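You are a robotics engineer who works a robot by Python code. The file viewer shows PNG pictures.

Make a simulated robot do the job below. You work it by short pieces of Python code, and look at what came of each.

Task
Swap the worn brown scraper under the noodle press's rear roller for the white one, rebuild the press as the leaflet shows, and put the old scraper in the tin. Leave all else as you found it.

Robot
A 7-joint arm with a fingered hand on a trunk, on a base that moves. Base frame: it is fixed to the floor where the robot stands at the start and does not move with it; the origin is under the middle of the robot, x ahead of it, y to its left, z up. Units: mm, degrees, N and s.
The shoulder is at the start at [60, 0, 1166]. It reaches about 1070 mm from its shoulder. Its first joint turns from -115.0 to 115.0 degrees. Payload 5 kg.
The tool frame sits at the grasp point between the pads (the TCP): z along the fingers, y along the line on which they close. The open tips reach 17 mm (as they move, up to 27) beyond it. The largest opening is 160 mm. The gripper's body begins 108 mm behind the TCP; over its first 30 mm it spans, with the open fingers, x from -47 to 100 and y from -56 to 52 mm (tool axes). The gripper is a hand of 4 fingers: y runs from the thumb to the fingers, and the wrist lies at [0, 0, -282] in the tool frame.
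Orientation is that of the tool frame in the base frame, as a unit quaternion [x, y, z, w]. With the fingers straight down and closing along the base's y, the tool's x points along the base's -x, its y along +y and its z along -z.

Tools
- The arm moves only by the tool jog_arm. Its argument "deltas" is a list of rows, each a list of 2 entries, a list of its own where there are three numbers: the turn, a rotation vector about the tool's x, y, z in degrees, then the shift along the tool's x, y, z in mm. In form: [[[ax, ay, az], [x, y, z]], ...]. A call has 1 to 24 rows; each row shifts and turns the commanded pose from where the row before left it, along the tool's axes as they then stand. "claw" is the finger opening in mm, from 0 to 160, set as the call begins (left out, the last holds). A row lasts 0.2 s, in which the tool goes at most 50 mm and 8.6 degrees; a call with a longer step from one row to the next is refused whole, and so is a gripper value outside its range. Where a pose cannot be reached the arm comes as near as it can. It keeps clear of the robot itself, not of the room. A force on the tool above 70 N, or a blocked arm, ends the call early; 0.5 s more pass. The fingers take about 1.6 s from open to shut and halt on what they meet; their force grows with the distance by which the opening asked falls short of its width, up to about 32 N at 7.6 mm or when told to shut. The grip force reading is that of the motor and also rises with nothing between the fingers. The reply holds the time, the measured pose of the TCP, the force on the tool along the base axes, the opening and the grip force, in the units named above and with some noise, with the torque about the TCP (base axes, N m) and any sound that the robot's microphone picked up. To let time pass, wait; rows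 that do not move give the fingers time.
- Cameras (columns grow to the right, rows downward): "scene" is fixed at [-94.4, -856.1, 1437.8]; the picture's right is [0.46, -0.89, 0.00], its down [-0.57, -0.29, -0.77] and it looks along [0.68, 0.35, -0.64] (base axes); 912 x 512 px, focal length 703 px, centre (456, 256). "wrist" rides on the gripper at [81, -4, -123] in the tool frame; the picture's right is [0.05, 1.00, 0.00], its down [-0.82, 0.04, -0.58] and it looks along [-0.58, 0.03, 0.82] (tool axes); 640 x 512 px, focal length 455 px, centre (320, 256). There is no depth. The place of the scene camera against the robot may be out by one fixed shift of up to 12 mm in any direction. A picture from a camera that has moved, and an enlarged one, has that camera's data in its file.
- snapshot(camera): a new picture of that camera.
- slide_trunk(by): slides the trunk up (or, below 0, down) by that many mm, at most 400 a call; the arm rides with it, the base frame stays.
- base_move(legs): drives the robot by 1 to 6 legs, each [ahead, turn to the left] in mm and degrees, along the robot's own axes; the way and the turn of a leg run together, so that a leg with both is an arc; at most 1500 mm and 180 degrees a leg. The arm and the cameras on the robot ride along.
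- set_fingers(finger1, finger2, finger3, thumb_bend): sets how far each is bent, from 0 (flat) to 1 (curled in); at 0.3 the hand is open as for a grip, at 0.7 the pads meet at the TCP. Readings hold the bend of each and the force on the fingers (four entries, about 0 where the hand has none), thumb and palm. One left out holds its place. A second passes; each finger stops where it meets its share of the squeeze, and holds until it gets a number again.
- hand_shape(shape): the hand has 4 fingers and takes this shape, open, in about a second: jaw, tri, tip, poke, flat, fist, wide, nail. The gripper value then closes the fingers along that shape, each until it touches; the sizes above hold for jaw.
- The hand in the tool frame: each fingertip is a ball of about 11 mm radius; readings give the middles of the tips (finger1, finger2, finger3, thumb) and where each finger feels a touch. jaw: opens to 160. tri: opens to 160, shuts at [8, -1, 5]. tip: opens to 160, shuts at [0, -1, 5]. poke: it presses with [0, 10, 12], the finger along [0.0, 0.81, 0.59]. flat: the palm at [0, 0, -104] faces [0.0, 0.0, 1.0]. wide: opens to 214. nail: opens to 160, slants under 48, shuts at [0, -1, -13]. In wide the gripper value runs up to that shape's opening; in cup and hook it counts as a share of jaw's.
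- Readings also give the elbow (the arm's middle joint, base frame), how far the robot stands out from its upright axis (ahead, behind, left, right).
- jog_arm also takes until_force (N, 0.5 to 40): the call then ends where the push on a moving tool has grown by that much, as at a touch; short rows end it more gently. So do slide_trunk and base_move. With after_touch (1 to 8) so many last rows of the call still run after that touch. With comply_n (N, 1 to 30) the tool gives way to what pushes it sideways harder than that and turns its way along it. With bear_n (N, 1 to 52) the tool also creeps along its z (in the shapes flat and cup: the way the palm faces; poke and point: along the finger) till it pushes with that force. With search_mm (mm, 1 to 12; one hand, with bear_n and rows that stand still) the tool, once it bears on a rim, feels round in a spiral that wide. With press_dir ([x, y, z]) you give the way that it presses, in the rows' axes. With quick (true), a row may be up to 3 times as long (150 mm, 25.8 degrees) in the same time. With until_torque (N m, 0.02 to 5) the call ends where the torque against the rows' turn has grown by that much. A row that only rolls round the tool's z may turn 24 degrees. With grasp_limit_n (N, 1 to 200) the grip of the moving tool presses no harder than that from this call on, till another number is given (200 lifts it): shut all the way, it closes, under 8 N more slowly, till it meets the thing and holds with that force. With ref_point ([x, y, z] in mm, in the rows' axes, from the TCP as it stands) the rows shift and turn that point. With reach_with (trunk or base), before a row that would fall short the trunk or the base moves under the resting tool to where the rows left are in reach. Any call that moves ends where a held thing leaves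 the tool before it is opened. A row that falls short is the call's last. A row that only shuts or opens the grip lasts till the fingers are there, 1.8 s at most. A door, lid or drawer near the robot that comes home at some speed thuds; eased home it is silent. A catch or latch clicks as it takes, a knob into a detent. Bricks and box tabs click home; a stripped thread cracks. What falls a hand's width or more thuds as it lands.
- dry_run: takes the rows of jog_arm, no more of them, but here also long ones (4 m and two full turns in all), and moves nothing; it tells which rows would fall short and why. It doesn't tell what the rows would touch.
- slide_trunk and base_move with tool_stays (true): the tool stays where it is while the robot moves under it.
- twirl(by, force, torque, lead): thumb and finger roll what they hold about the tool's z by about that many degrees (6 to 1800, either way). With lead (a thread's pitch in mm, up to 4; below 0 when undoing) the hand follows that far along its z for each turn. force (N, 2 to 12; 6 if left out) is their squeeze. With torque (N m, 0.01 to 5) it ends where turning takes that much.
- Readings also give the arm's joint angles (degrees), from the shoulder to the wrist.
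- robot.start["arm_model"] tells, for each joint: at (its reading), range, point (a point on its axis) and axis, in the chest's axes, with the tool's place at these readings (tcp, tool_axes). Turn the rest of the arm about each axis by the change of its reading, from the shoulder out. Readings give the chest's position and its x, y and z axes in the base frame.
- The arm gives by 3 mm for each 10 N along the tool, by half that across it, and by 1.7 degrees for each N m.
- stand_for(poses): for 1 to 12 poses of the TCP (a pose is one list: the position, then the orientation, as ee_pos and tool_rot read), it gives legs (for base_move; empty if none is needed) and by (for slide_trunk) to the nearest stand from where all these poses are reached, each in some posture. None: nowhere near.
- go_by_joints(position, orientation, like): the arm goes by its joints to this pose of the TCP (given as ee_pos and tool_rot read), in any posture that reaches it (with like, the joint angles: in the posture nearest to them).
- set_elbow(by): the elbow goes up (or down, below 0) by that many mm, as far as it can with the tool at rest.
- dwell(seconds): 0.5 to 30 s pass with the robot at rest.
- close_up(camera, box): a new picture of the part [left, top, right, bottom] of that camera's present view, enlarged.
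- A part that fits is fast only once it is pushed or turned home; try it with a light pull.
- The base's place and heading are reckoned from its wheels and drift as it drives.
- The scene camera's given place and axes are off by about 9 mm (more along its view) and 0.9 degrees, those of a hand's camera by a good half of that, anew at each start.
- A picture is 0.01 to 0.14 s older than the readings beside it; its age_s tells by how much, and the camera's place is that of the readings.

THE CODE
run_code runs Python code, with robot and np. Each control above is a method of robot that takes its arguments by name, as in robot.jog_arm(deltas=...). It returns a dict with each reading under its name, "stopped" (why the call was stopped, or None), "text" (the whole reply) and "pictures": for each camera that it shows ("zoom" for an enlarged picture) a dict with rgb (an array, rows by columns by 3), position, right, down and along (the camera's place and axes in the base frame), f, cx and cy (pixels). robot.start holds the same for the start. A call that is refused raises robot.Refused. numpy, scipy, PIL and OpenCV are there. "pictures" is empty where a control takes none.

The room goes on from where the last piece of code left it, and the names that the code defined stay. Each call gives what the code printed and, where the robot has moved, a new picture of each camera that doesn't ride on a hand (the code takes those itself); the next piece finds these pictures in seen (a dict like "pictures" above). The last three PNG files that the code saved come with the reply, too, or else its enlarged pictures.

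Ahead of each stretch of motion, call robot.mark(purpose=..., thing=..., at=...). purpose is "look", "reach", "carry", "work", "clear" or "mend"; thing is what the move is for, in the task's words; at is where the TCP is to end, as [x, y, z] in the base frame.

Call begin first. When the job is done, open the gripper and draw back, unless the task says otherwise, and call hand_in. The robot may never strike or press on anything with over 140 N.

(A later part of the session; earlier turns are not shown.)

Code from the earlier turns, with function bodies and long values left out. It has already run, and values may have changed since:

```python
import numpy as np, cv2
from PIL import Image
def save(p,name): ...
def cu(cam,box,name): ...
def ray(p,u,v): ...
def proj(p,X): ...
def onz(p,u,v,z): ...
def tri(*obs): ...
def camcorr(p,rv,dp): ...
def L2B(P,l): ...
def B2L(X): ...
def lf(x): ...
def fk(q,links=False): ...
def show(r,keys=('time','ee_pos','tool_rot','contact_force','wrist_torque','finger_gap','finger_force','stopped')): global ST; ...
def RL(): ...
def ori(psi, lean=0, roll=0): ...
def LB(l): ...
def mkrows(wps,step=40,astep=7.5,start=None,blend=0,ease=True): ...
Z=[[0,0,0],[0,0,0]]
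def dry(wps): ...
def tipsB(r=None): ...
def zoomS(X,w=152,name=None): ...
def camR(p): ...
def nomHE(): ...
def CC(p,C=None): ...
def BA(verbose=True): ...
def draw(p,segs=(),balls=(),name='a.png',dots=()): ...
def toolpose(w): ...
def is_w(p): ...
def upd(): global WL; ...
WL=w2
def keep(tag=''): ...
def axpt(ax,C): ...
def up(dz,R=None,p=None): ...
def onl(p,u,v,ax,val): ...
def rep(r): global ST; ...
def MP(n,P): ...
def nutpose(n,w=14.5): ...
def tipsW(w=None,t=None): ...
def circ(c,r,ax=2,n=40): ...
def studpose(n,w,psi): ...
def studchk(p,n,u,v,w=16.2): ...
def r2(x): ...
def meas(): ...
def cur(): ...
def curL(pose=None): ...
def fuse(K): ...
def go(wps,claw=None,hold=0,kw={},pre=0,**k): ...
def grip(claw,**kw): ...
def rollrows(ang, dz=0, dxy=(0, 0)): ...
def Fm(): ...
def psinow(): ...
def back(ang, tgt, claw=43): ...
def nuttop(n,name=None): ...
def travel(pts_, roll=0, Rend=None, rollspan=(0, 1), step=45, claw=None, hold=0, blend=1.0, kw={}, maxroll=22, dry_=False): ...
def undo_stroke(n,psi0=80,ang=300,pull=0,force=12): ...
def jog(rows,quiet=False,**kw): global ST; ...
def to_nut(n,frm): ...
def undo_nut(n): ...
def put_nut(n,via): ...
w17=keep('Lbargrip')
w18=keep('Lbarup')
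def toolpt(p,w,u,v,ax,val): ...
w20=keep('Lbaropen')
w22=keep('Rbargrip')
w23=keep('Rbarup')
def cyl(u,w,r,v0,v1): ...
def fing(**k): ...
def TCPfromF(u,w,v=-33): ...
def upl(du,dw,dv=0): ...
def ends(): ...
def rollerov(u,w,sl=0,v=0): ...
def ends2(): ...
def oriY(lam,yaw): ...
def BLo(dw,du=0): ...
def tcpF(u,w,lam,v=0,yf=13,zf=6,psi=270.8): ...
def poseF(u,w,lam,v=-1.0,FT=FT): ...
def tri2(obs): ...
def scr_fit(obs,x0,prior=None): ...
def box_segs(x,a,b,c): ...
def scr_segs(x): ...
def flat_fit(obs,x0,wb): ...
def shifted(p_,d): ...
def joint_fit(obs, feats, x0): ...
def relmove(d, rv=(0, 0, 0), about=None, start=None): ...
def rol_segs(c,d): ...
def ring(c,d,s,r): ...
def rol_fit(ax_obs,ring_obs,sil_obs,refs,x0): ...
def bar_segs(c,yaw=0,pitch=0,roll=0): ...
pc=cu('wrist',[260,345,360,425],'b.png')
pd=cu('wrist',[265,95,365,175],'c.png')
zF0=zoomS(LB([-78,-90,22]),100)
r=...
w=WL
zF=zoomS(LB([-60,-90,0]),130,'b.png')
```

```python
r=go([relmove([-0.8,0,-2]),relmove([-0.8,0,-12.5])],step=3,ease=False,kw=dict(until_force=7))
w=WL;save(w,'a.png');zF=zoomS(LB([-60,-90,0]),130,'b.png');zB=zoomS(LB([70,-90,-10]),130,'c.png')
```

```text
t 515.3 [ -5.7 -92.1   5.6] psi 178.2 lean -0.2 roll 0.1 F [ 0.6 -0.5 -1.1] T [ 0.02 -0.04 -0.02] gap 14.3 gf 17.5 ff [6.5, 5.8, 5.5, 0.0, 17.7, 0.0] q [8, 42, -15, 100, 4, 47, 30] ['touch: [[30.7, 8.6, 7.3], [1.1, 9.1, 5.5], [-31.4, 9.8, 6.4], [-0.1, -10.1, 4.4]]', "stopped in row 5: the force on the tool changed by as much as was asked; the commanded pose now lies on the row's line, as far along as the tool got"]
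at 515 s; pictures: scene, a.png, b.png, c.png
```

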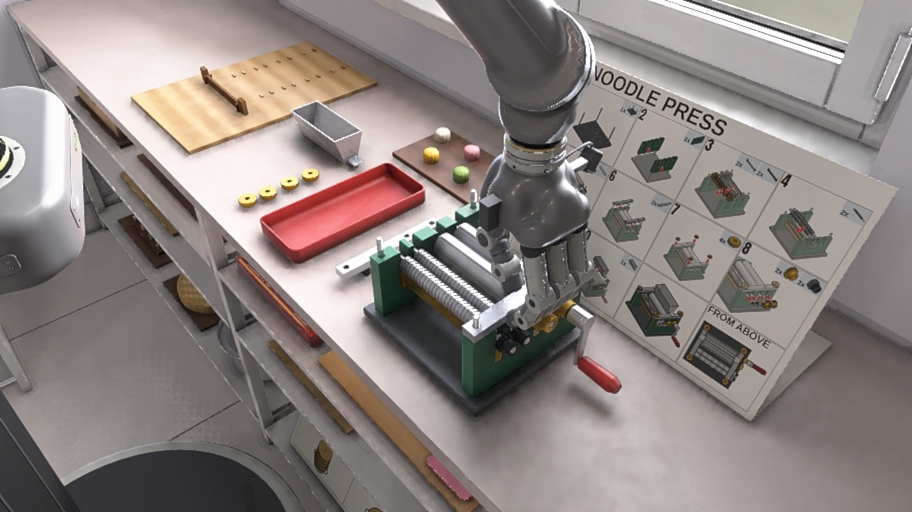

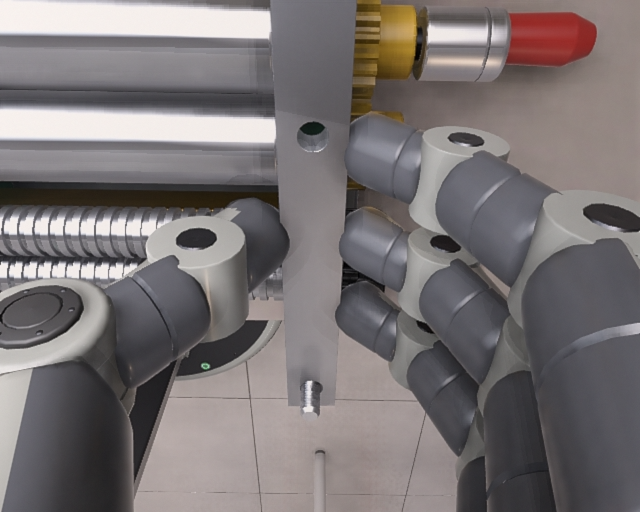

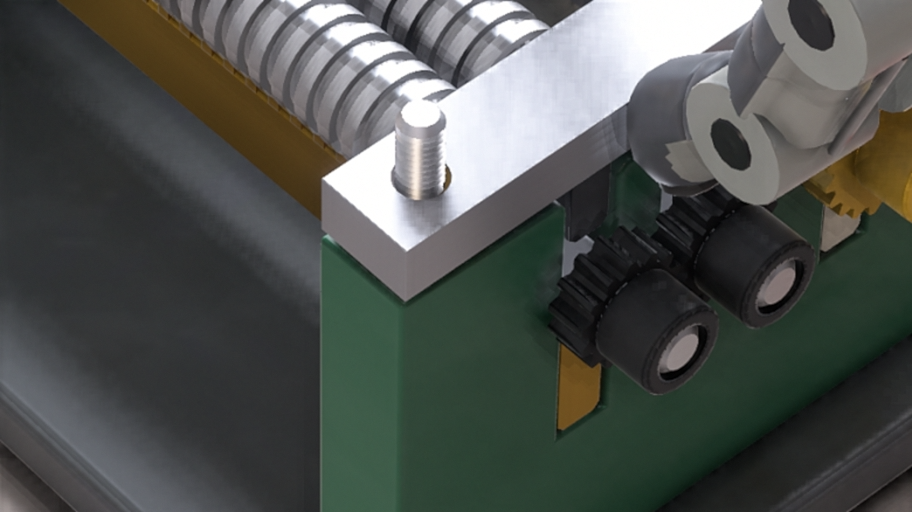

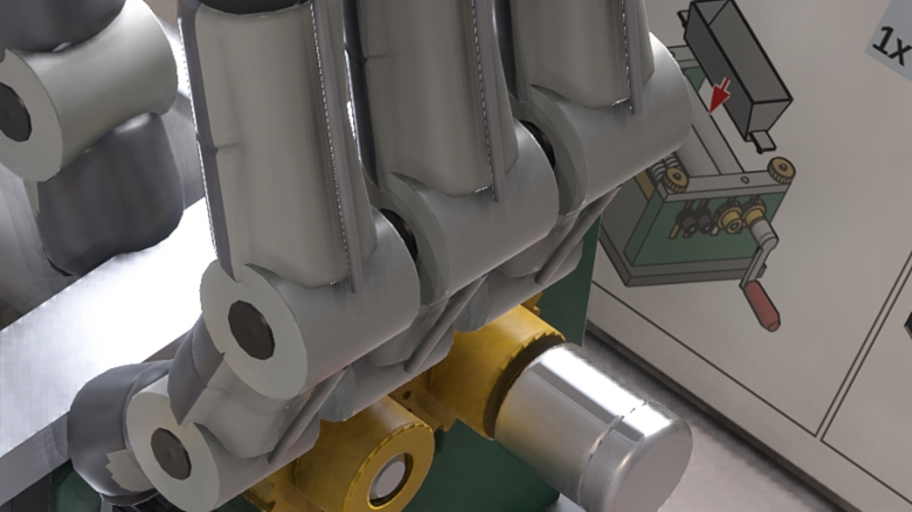

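```python
r=go([relmove([0.3,0.2,-6])],step=1.5,ease=False,hold=1,kw=dict(until_force=7))
w=WL;save(w,'a.png');zF=zoomS(LB([-60,-90,0]),130,'b.png');print(r.get('touch'))
```

```text
t 516.6 [ -5.4 -91.    1.3] psi 178.1 lean -0.0 roll -0.0 F [-0.3 -0.6 -0.4] T [ 0.02  0.16 -0.01] gap 14.9 gf 18.4 ff [6.4, 6.3, 5.7, 0.0, 18.6, 0.1] q [8, 42, -15, 100, 4, 47, 31] ['touch: [[29.3, 8.2, 6.3], [0.2, 9.2, 6.1], [-31.3, 10.5, 5.7], [-0.3, -10.9, 3.6]]']
[[29.3, 8.2, 6.3], [0.2, 9.2, 6.1], [-31.3, 10.5, 5.7], [-0.3, -10.9, 3.6]]
at 517 s; pictures: scene, a.png, b.png
```

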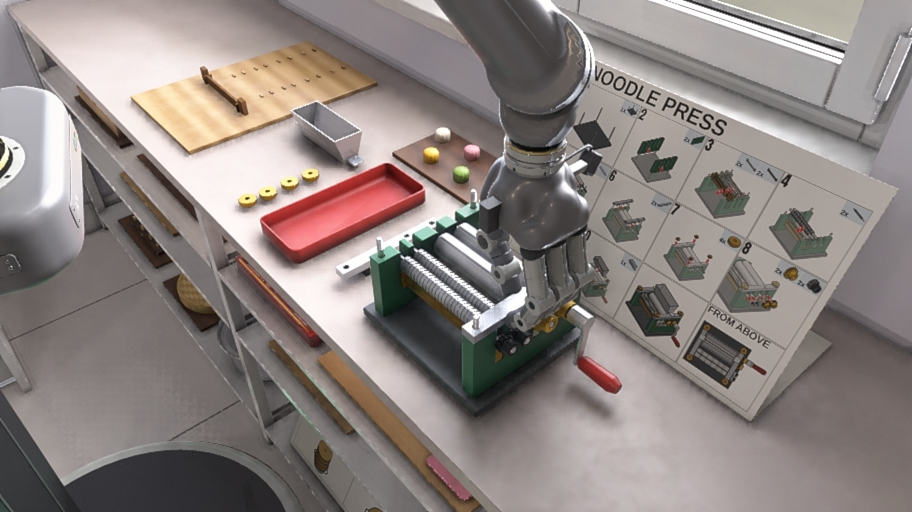

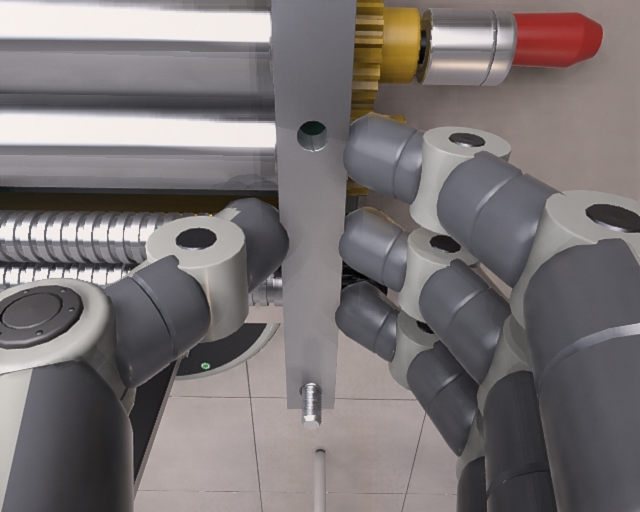

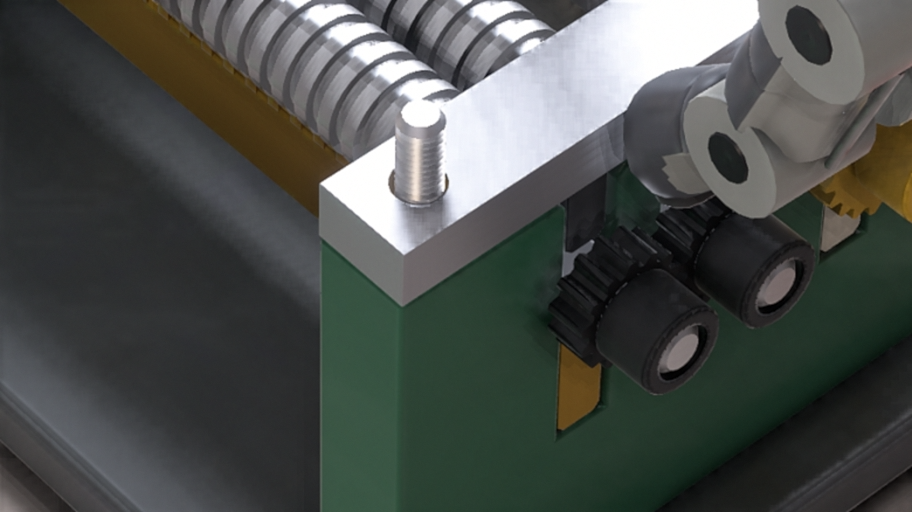

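```python
robot.mark(purpose='clear',thing='right bar',at=LB([-5,-90,45]).round(1).tolist())
r=grip(34)
r=go([upl(0,24)],step=14,ease=False)
zB=zoomS(LB([70,-90,-10]),130)
robot.mark(purpose='reach',thing='left bar',at=LB([-4,188,-95]).round(1).tolist())
RLb=ori(360)
r=travel([(-5,-70,58,30),(-4,150,58,45),(-4,188,10,35),(-4,188,-68,30)],roll=360-psinow(),rollspan=(0,3),Rend=RLb,claw=40,hold=2,kw=dict(quick=True))
w=WL;draw(w,bar_segs(np.array([1,187,-95]),0),name='a.png');save(w20,'b.png');zs=zoomS(LB([0,-90,-10]),240,'c.png')
```

```text
t 517.9 [ -4.9 -90.8   1.5] psi 178.1 lean 0.1 roll -0.1 Fm [-0.2  0.1  0.4] T [-0.02 -0.01 -0.01] gap 32.4 gf 0.0 ff [0.0, 0.1, 0.1, 0.0, 0.0, 0.1] q [8, 42, -15, 100, 4, 47, 31] []
t 518.7 [ -4.9 -89.8  24. ] psi 178.1 lean 0.0 roll -0.0 F [ 0.5  0.2 -0.1] T [0.03 0.02 0.  ] gap 32.7 gf 0.1 ff [0.1, 0.0, 0.0, 0.0, 0.0, 0.0] q [7, 40, -16, 100, 2, 49, 31] []
t 521.5 [ -1.5 190.2 -68.2] psi 359.7 lean 0.3 roll -0.2 Fm [ 0.3  0.  -0.2] T [ 0.    0.   -0.01] gap 38.1 gf 0.0 ff [0.0, 0.0, 0.1, 0.1, 0.0, 0.0] q [6, 42, 18, 119, -38, 28, -77] []
at 522 s; pictures: scene, a.png, b.png, c.png
```

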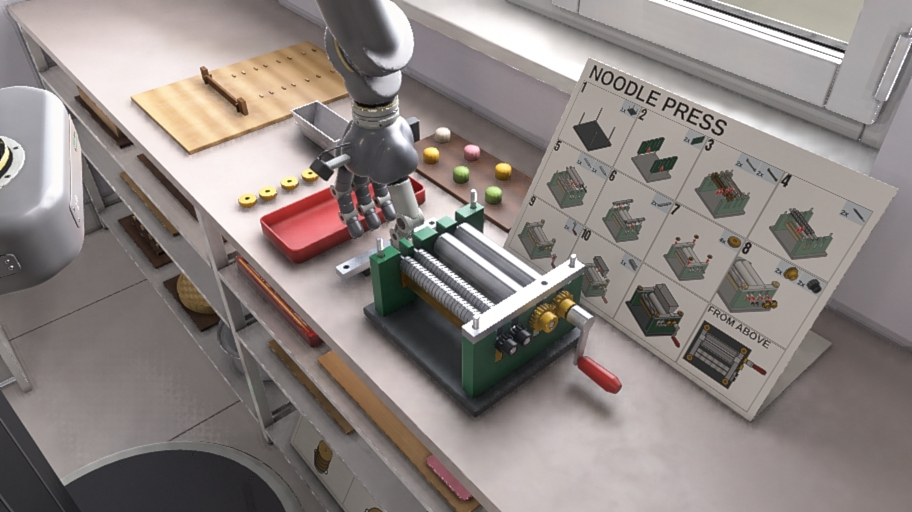

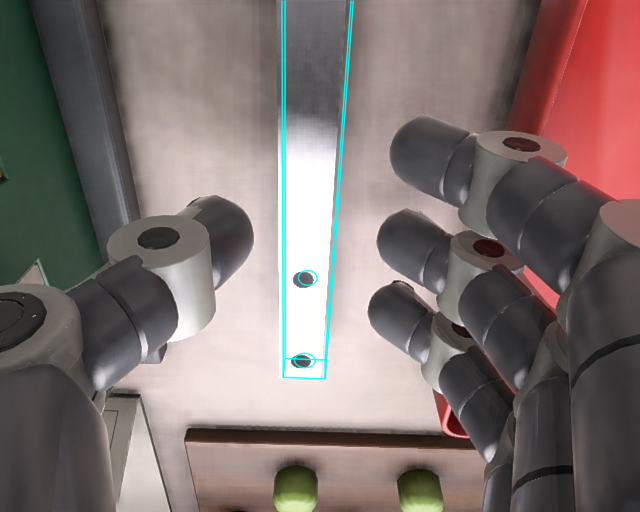

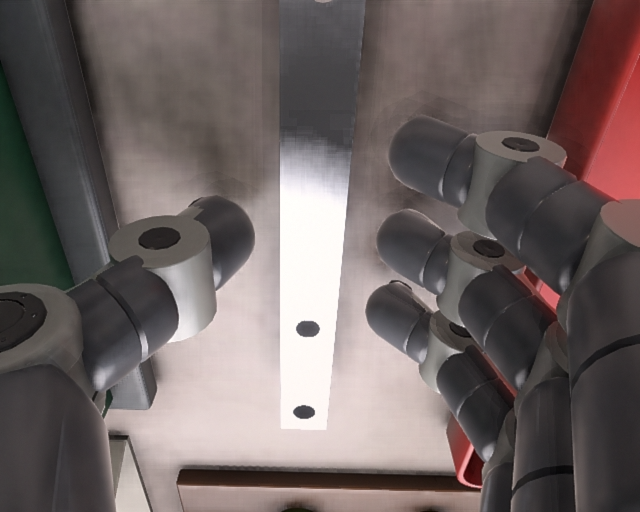

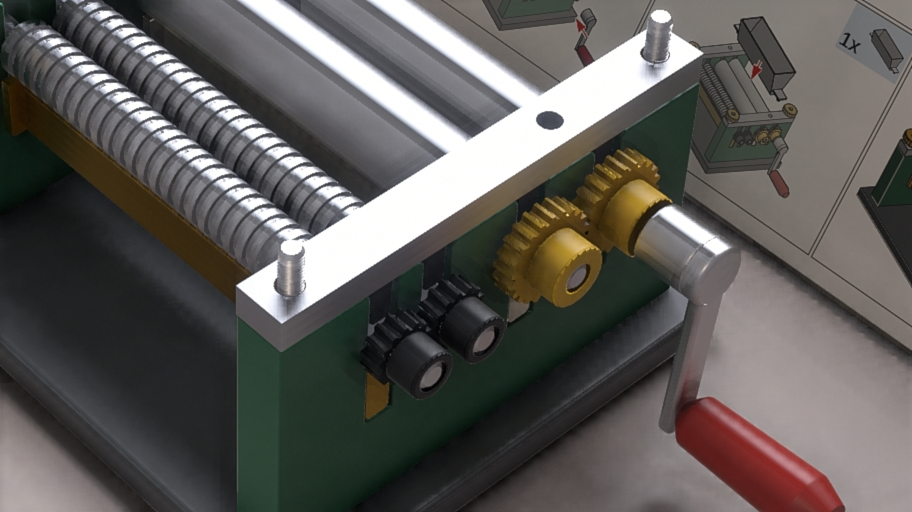

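```python
print([onl(w,a,b,2,-95).round(1) for a,b in [(303,279),(301,361),(314,2)]],curL(cur()),curL(toolpose(w)))
fuse(0.7)
r=go([(LB([-3.9,187,-84]),RLb,9),(LB([-3.9,187,-94]),RLb,8)],ease=False,hold=1)
r=grip(0,grasp_limit_n=18)
if r['finger forces'][4]<8: r=jog([Z,Z],claw=0)
print(r['fingertips'],r.get('touch'));wg=WL
robot.mark(purpose='carry',thing='left bar',at=LB([-5,91,1]).round(1).tolist())
r=travel([(-4,187,-50,20),(-4,180,40,45),(-5,130,58,35),(-5,91.1,54,25),(-5,91.1,36,10)],Rend=ori(360),hold=3)
w=WL
Image.fromarray(np.vstack([np.hstack([np.asarray(w17['rgb']),np.asarray(w18['rgb'])]),np.hstack([np.asarray(wg['rgb']),np.asarray(w['rgb'])])]).astype(np.uint8)).save('a.png')
zF=zoomS(LB([-72,90,28]),100,'b.png');zB=zoomS(LB([72,90,28]),100,'c.png')
print(curL(toolpose(w17)),curL(toolpose(w18)),curL(toolpose(w)))
```

```text
[array([ 31.8, 185.3, -95. ]), array([ 79.6, 185.5, -95. ]), array([-66.2, 186.2, -95. ])] (array([ -3.3, 188.7, -68.1]), 'psi 359.9 lean 0.1 roll -0.1') (array([ -1.2, 190.1, -68.7]), 'psi 359.7 lean 0.3 roll -0.2')
t 522.8 [ -5.5 186.3 -93.2] psi 0.3 lean -0.1 roll 0.2 F [ 0.2 -0.5 -0.4] T [-0.02 -0.04  0.02] gap 38.1 gf 0.1 ff [0.1, 0.1, 0.0, 0.1, 0.0, 0.1] q [5, 45, 16, 118, -40, 24, -75] []
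t 524.5 [ -5.5 186.2 -93.5] psi 0.3 lean -0.1 roll 0.2 Fm [-0.3  0.2  0.2] T [0.02 0.04 0.  ] gap 15.9 gf 18.3 ff [5.9, 5.3, 5.3, 0.0, 16.3, 0.0] q [5, 45, 16, 118, -39, 24, -75] ['touch: [[30.9, 9.1, 5.8], [0.2, 10.5, 5.2], [-29.7, 10.4, 5.8], [0.1, -10.3, 3.6]]']
[[30.0, 18.0, 7.0], [-0.6, 18.2, 5.8], [-30.1, 19.2, 6.0], [0.4, -19.8, 3.4]] [[30.9, 9.1, 5.8], [0.2, 10.5, 5.2], [-29.7, 10.4, 5.8], [0.1, -10.3, 3.6]]
t 527.5 [-5.1 90.6 36.8] psi 0.2 lean -0.0 roll -0.4 Fm [ 0.2  0.1 -1.5] T [ 0.02 -0.01 -0.03] gap 15.6 gf 18.4 ff [6.0, 5.9, 5.1, 0.0, 16.9, 0.0] q [24, 31, 26, 117, -34, 43, -101] ['touch: [[30.4, 9.5, 5.7], [-0.2, 10.1, 6.7], [-29.8, 9.6, 6.0], [-0.5, -9.4, 3.7]]']
(array([-4.9, 91.1, -0.4]), 'psi 359.9 lean 0.1 roll 0.1') (array([-4.5, 90.4, 35.2]), 'psi 359.9 lean -0.0 roll 0.1') (array([-4.9, 91.2, 36.4]), 'psi 0.3 lean 0.0 roll -0.4')
at 528 s; pictures: scene, a.png, b.png, c.png
```

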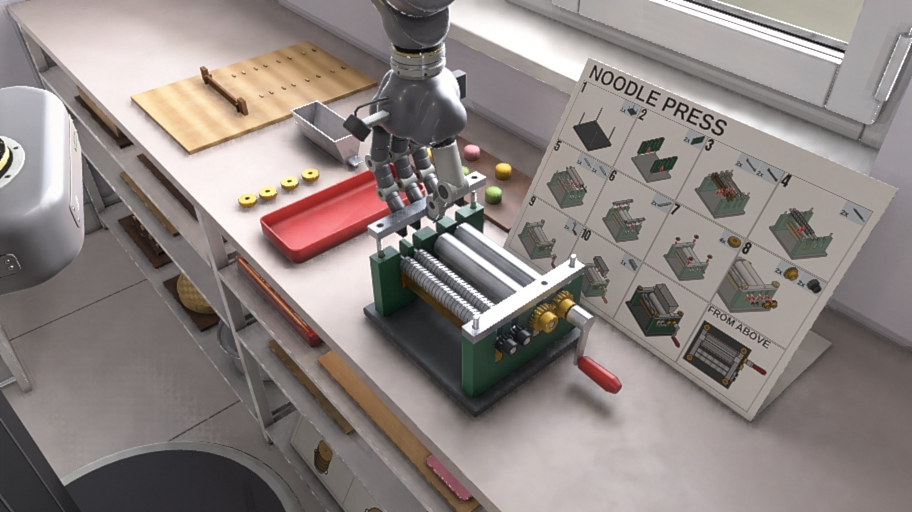

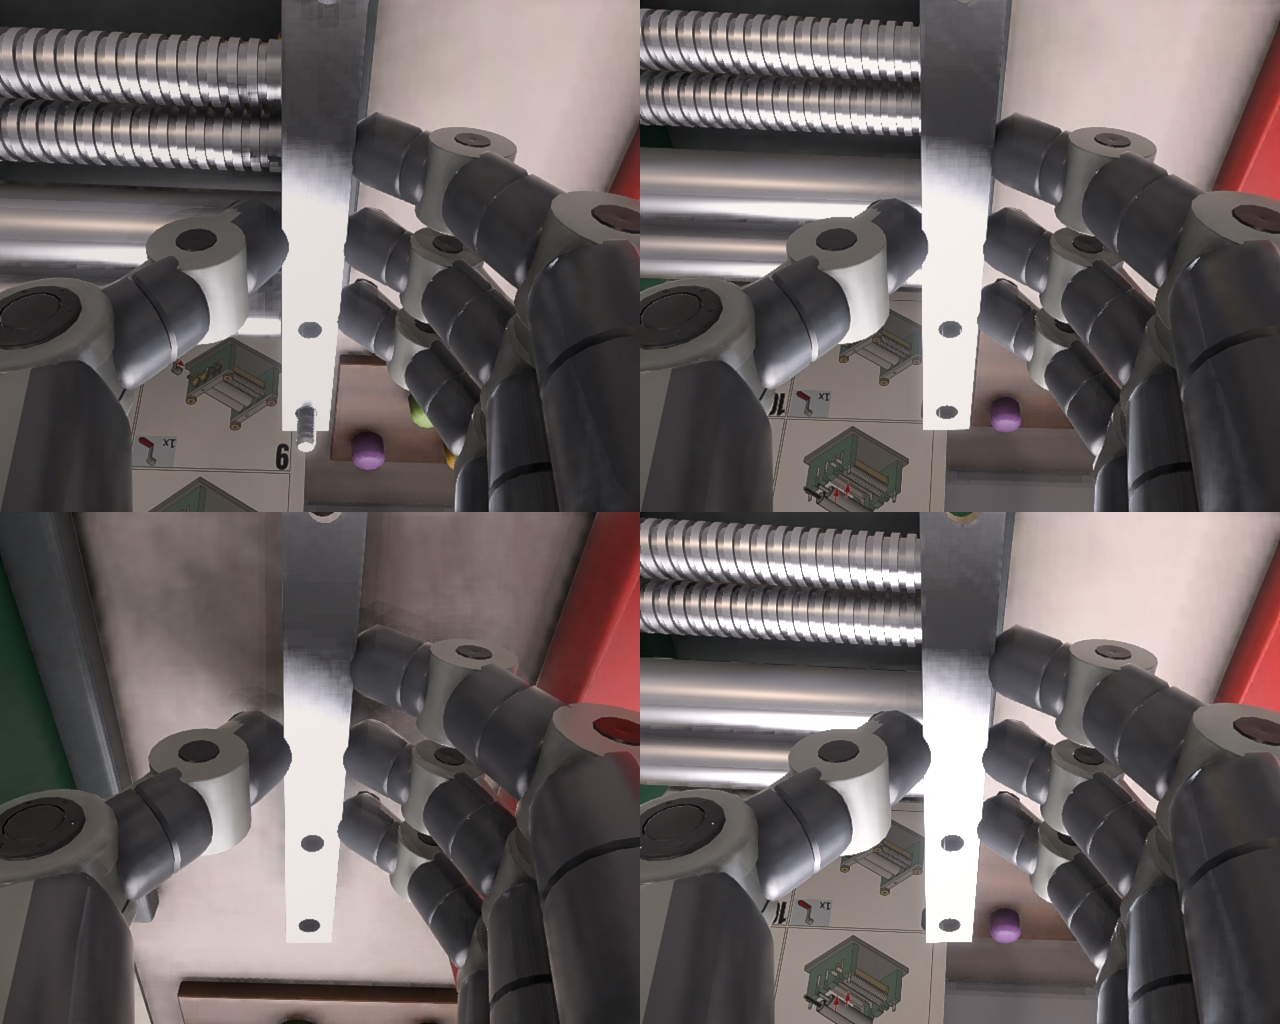

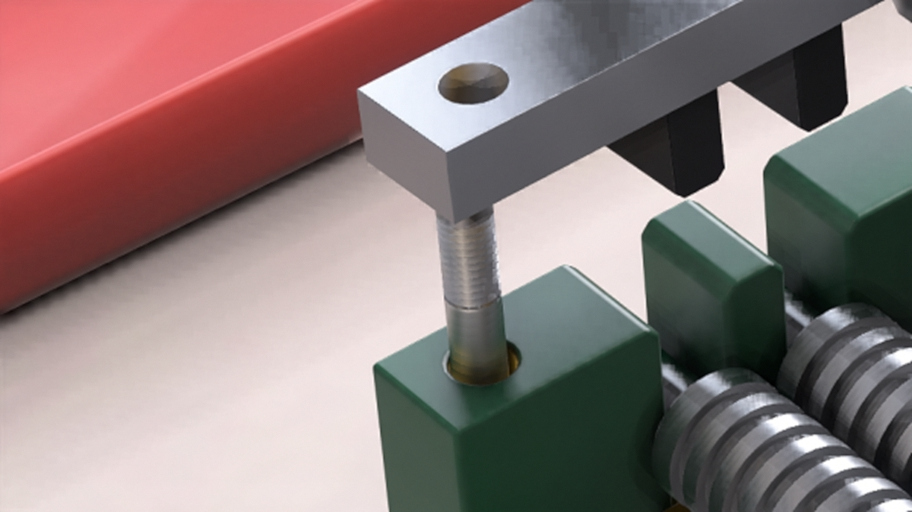

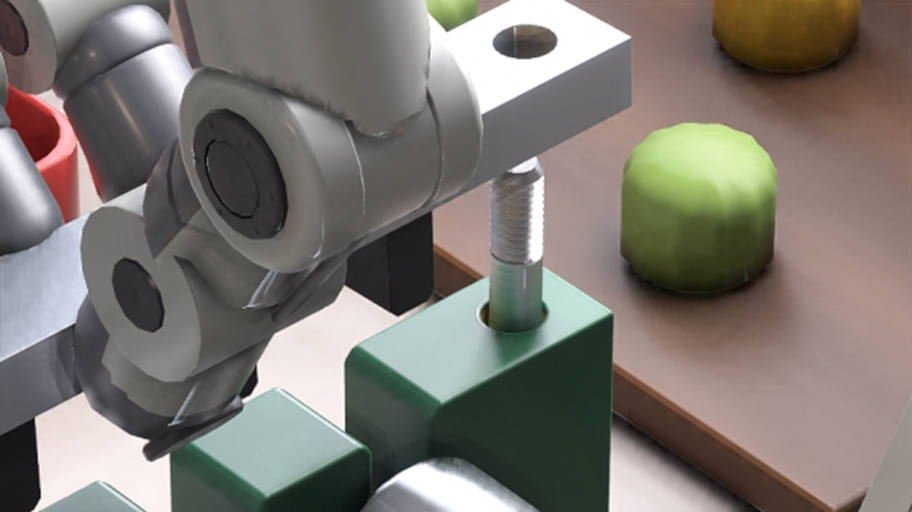

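```python
for h in (34,35,36): print(h,onl(zF,474,83,2,h).round(1),onl(zB,525,41,2,h).round(1))
print('studs',onl(zF,478,362,2,-12).round(1),onl(zB,516,313,2,-12).round(1),'plate holes',onl(zF,483,361,2,-12).round(1),onl(zB,513,315,2,-12).round(1))
print('wrist',[onl(w,a,b,2,35.1).round(1) for a,b in [(309,413),(312,331),(321.5,-2)]])
print('w17',[onl(w17,a,b,2,0).round(1) for a,b in [(306,412),(310,330)]],'w18',[onl(w18,a,b,2,35.6).round(1) for a,b in [(306,412),(310,329)]])
```

```text
34 [-74.2  90.7  34. ] [81.6 92.8 34. ]
35 [-74.9  89.6  35. ] [80.6 91.7 35. ]
36 [-75.6  88.5  36. ] [79.7 90.6 36. ]
studs [-78.6  89.9 -12. ] [ 78.   90.3 -12. ] plate holes [-77.9  89.6 -12. ] [ 77.3  90.2 -12. ]
wrist [array([80.8, 92.2, 35.1]), array([32.8, 91.3, 35.1]), array([-73.2,  88.7,  35.1])]
w17 [array([77.6, 90.1,  0. ]), array([30.6, 90.1,  0. ])] w18 [array([78.3, 89.4, 35.6]), array([30.6, 89.4, 35.6])]
at 528 s; pictures: none, as the robot has not moved
```

```python
r=go([relmove([-3.0,-0.5,-4],(0.3,0,-0.9),[7,0,0])],step=2.6,ease=False)
r=go([relmove([0,0,-10])],step=2.5,ease=False,kw=dict(until_force=3))
if not r['stopped']:
    r=go([relmove([0,0,-24])],step=4,ease=False,kw=dict(until_force=7))
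w=WL;save(w,'a.png');zF=zoomS(LB([-72,90,0]),100,'b.png');zB=zoomS(LB([72,90,0]),100,'c.png')
```

```text
t 528.3 [-8.2 91.8 32.6] psi 359.3 lean 0.2 roll 0.3 F [ 0.2  0.5 -1.4] T [-0.02 -0.03  0.01] gap 15.6 gf 18.0 ff [6.0, 5.9, 5.1, 0.0, 16.9, 0.1] q [25, 32, 26, 117, -34, 42, -101] ['touch: [[30.0, 8.3, 6.5], [0.8, 10.2, 6.0], [-29.7, 9.9, 5.7], [0.2, -10.5, 3.8]]']
t 529.6 [-7.  90.7 27.7] psi 359.4 lean 0.2 roll 0.3 F [ 0.7  0.1 -1.5] T [-0.03  0.02  0.01] gap 15.6 gf 17.8 ff [6.1, 5.8, 5.1, 0.1, 17.0, 0.0] q [24, 32, 26, 117, -34, 42, -100] ['touch: [[30.2, 8.7, 5.9], [0.3, 10.1, 6.1], [-30.1, 9.8, 6.0], [-0.3, -10.0, 3.8]]', "stopped in row 4: the force on the tool changed by as much as was asked; the commanded pose now lies on the row's line, as far along as the tool got"]
at 530 s; pictures: scene, a.png, b.png, c.png
```

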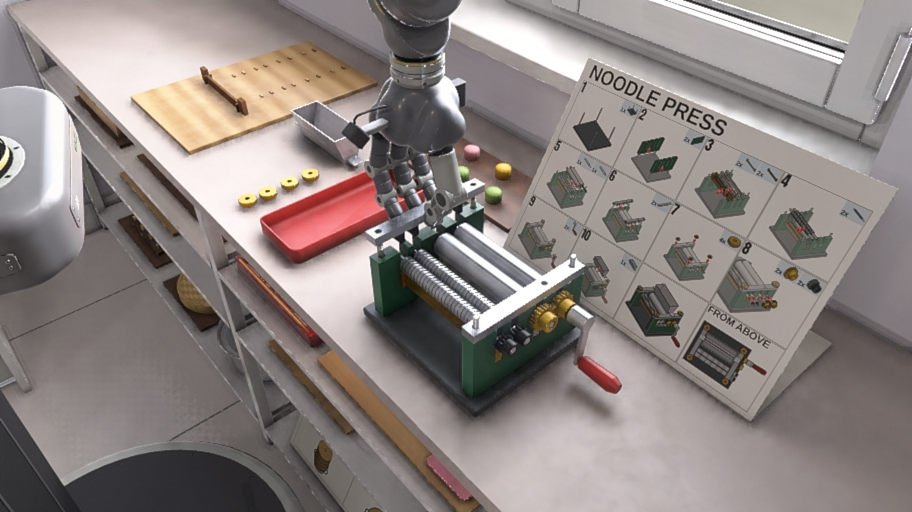

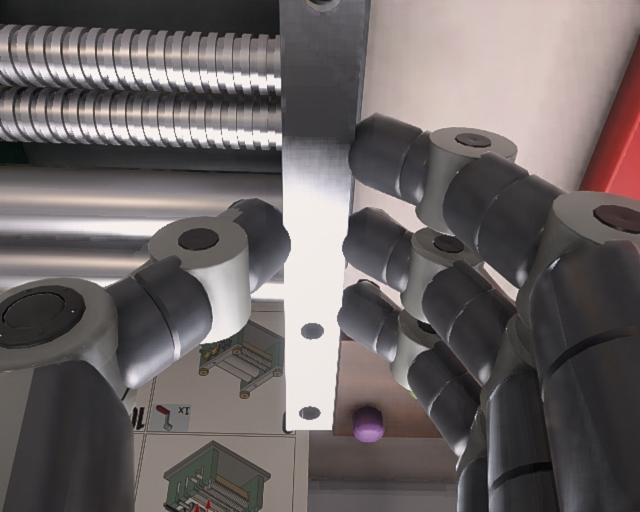

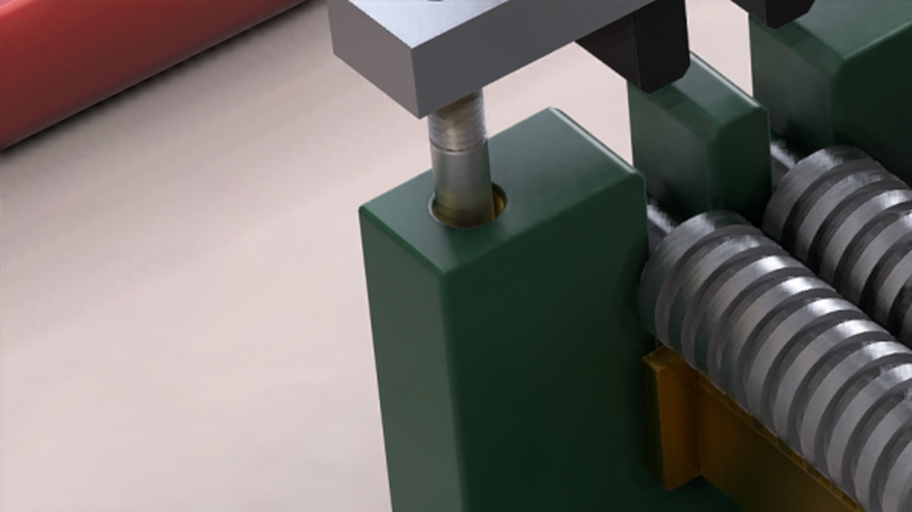

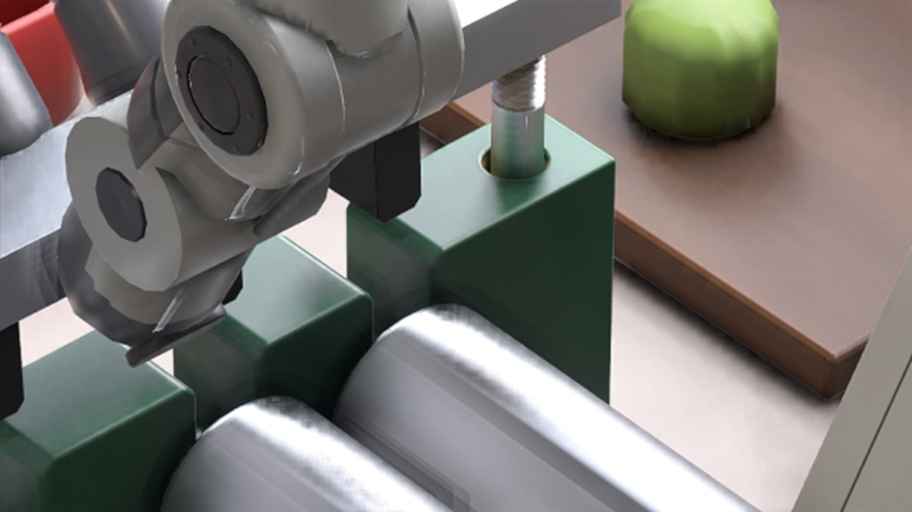

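```python
r=go([relmove([0.3,0,-27.5])],step=4,ease=False,kw=dict(until_force=7))
w=WL;save(w,'a.png');zF=zoomS(LB([-72,90,0]),100,'b.png');zB=zoomS(LB([72,90,0]),100,'c.png')
```

```text
t 531.5 [-6.5 91.1  7.8] psi 359.3 lean 0.3 roll 0.3 F [ 0.9  1.2 -0.1] T [ 0.01  0.07 -0.06] gap 15.9 gf 17.7 ff [6.7, 6.9, 4.7, 0.0, 17.4, 0.1] q [23, 35, 25, 117, -35, 40, -98] ['touch: [[30.5, 8.8, 6.3], [0.4, 10.5, 6.3], [-29.8, 9.5, 5.2], [-0.4, -9.6, 4.0]]', "stopped in row 7: the force on the tool changed by as much as was asked; the commanded pose now lies on the row's line, as far along as the tool got"]
at 532 s; pictures: scene, a.png, b.png, c.png
```

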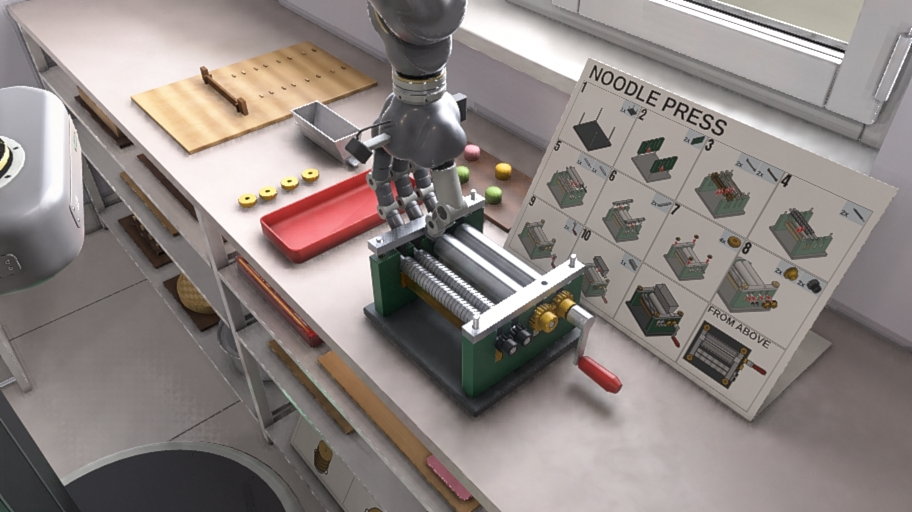

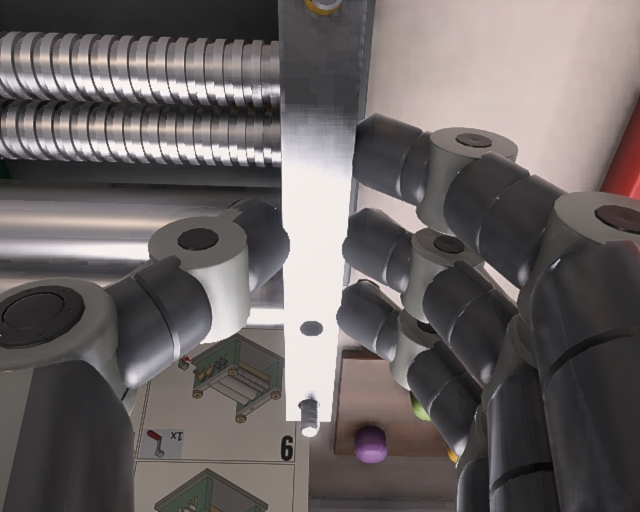

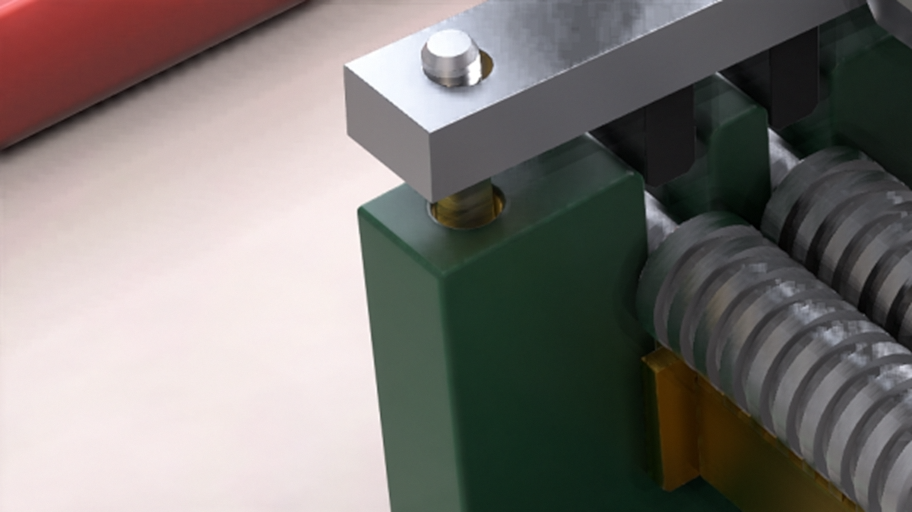

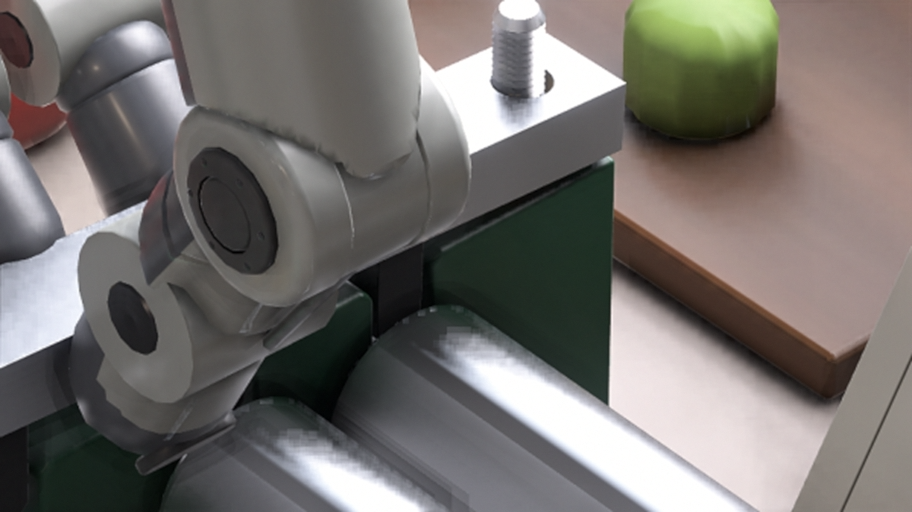

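```python
r=go([relmove([-1.2,0,0],(0,-3.3,0),[84,0,-14])],step=1.5,astep=0.9,ease=False,kw=dict(until_force=9))
if not r['stopped']:
    r=go([relmove([0,0,-4])],step=1.5,ease=False,hold=1,kw=dict(until_force=7))
w=WL;save(w,'a.png');zF=zoomS(LB([-72,90,0]),100,'b.png');zB=zoomS(LB([72,90,0]),100,'c.png')
```

```text
t 532.6 [-7.6 91.3  7.8] psi 359.2 lean -3.3 roll -0.1 F [6.3 0.9 6.7] T [0.06 0.19 0.01] gap 16.5 gf 17.7 ff [6.9, 7.2, 4.8, 0.0, 18.1, 0.0] q [24, 33, 25, 120, -34, 33, -96] ['touch: [[29.7, 8.7, 4.6], [0.5, 9.7, 5.0], [-31.5, 10.0, 6.3], [-0.1, -10.8, 3.7]]']
t 533.9 [-7.7 90.4  6.5] psi 359.2 lean -3.2 roll 0.0 F [ 1.4 -0.2  1.7] T [ 0.05  0.16 -0.01] gap 16.5 gf 17.7 ff [5.7, 7.1, 5.3, 0.0, 17.7, 0.0] q [24, 33, 25, 120, -34, 33, -96] ['touch: [[30.2, 9.1, 6.7], [0.4, 9.8, 6.6], [-30.1, 10.0, 6.0], [-0.2, -10.5, 4.3]]', "stopped in row 4: the force on the tool changed by as much as was asked; the commanded pose now lies on the row's line, as far along as the tool got"]
at 534 s; pictures: scene, a.png, b.png, c.png
```

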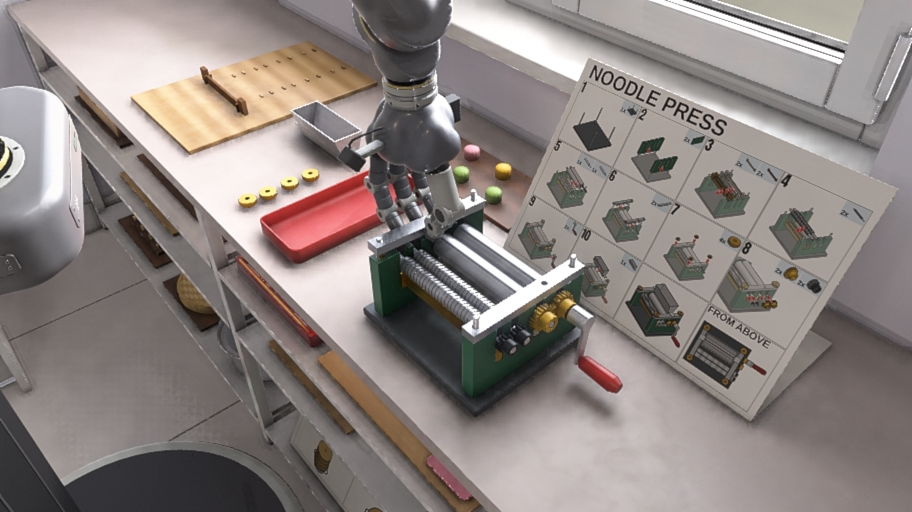

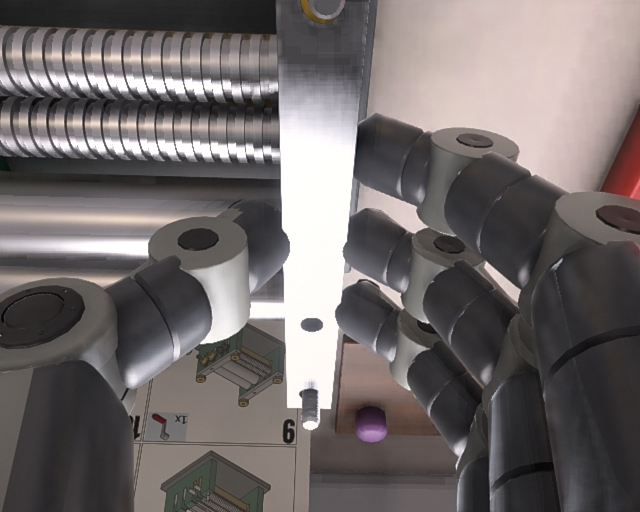

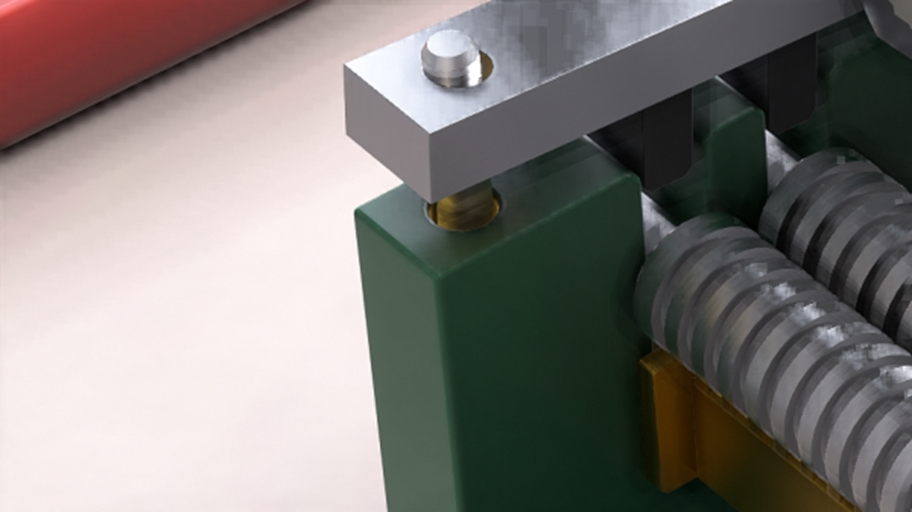

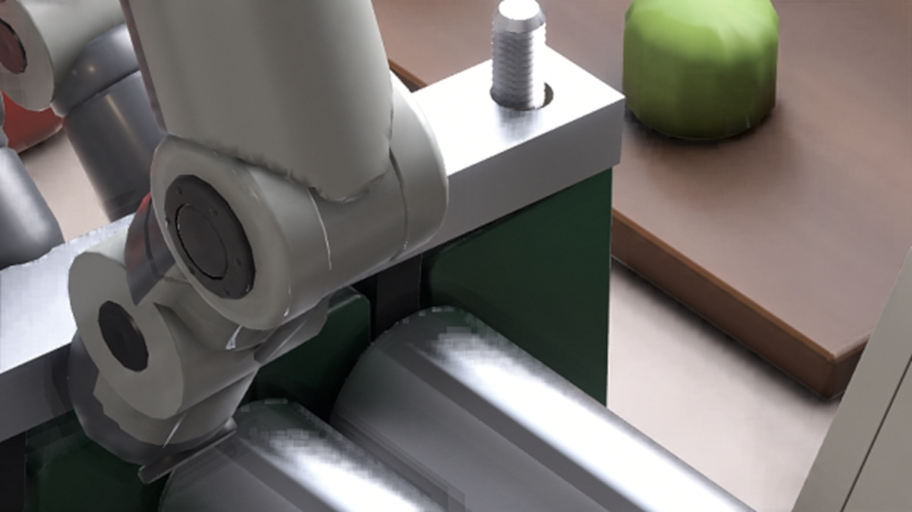

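```python
robot.mark(purpose='mend',thing='left bar',at=LB([-8,91,2]).round(1).tolist())
r=go([relmove([0,0,5.5],(0,-1.2,0),[0,0,-8])],step=2,ease=False,hold=2)
w=WL;save(w,'a.png');zF=zoomS(LB([-72,90,5]),100,'b.png');zB=zoomS(LB([72,90,5]),100,'c.png')
```

```text
t 535.0 [-8.3 91.3 12.5] psi 359.3 lean -4.5 roll -0.1 Fm [-0.3  1.7 -1.8] T [ 0.05 -0.03  0.04] gap 16.2 gf 18.4 ff [5.1, 6.8, 6.3, 0.1, 15.9, 0.0] q [25, 32, 25, 121, -34, 32, -96] ['touch: [[30.1, 9.0, 5.8], [-0.1, 10.4, 6.2], [-29.5, 10.4, 6.5], [0.0, -10.0, 4.4]]']
at 535 s; pictures: scene, a.png, b.png, c.png
```

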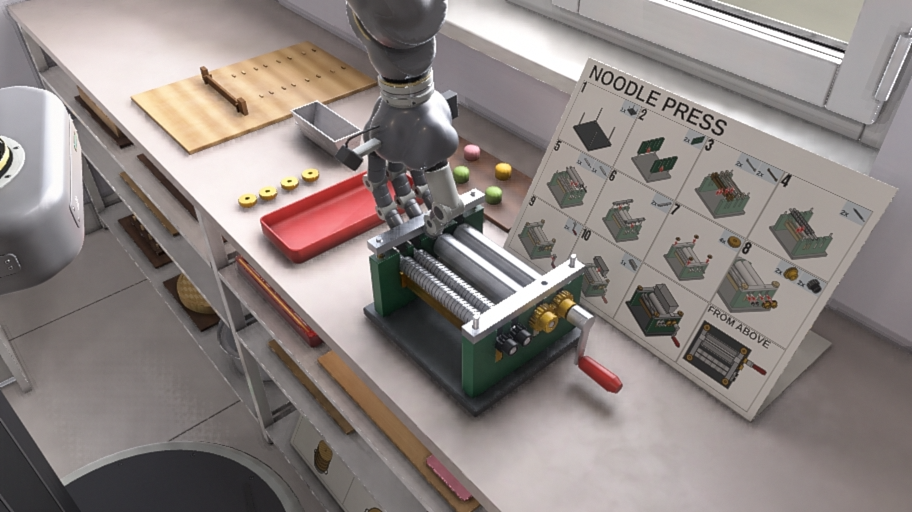

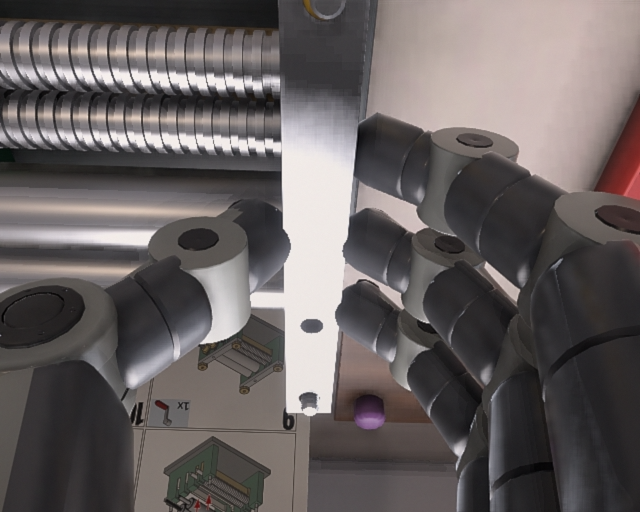

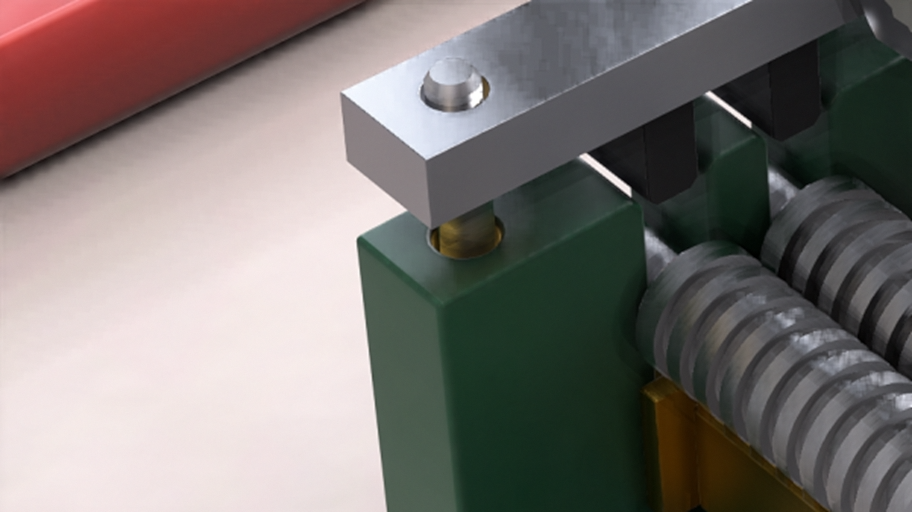

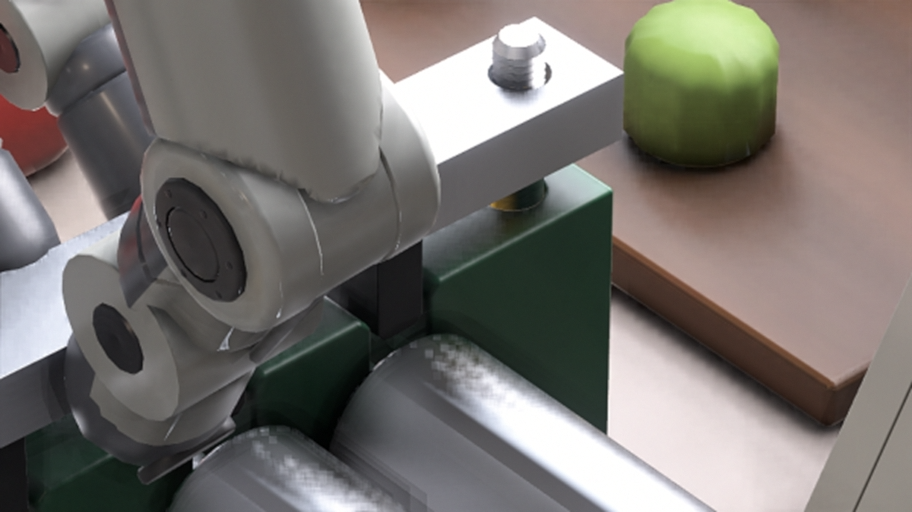

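```python
r=go([relmove([-0.3,0.6,0],(0,-1.4,-0.3),[7,0,-8])],ease=False)
r=go([relmove([0,0,-12.5])],step=2,ease=False,kw=dict(until_force=5))
w=WL;save(w,'a.png');zF=zoomS(LB([-72,90,5]),100,'b.png');zB=zoomS(LB([72,90,5]),100,'c.png')
```

```text
t 535.5 [-7.9 91.2 11.6] psi 359.0 lean -5.9 roll 0.0 F [ 1.5  1.2 -1.8] T [0.   0.07 0.04] gap 16.2 gf 17.5 ff [4.9, 6.5, 6.0, 0.0, 16.9, 0.1] q [25, 32, 25, 122, -33, 29, -95] ['touch: [[29.7, 8.9, 6.0], [0.0, 10.7, 6.0], [-29.6, 9.5, 6.4], [0.1, -10.2, 3.3]]']
t 537.7 [-7.2 91.7  0.5] psi 359.0 lean -5.8 roll 0.1 F [-0.4  0.6  0.8] T [0.05 0.04 0.08] gap 16.2 gf 17.7 ff [5.2, 6.4, 6.2, 0.2, 17.6, 0.0] q [24, 33, 24, 122, -34, 28, -94] ['touch: [[29.6, 9.1, 6.5], [0.2, 10.3, 5.5], [-29.4, 10.1, 6.4], [0.2, -9.9, 4.1]]', "stopped in row 7: the force on the tool changed by as much as was asked; the commanded pose now lies on the row's line, as far along as the tool got"]
at 538 s; pictures: scene, a.png, b.png, c.png
```

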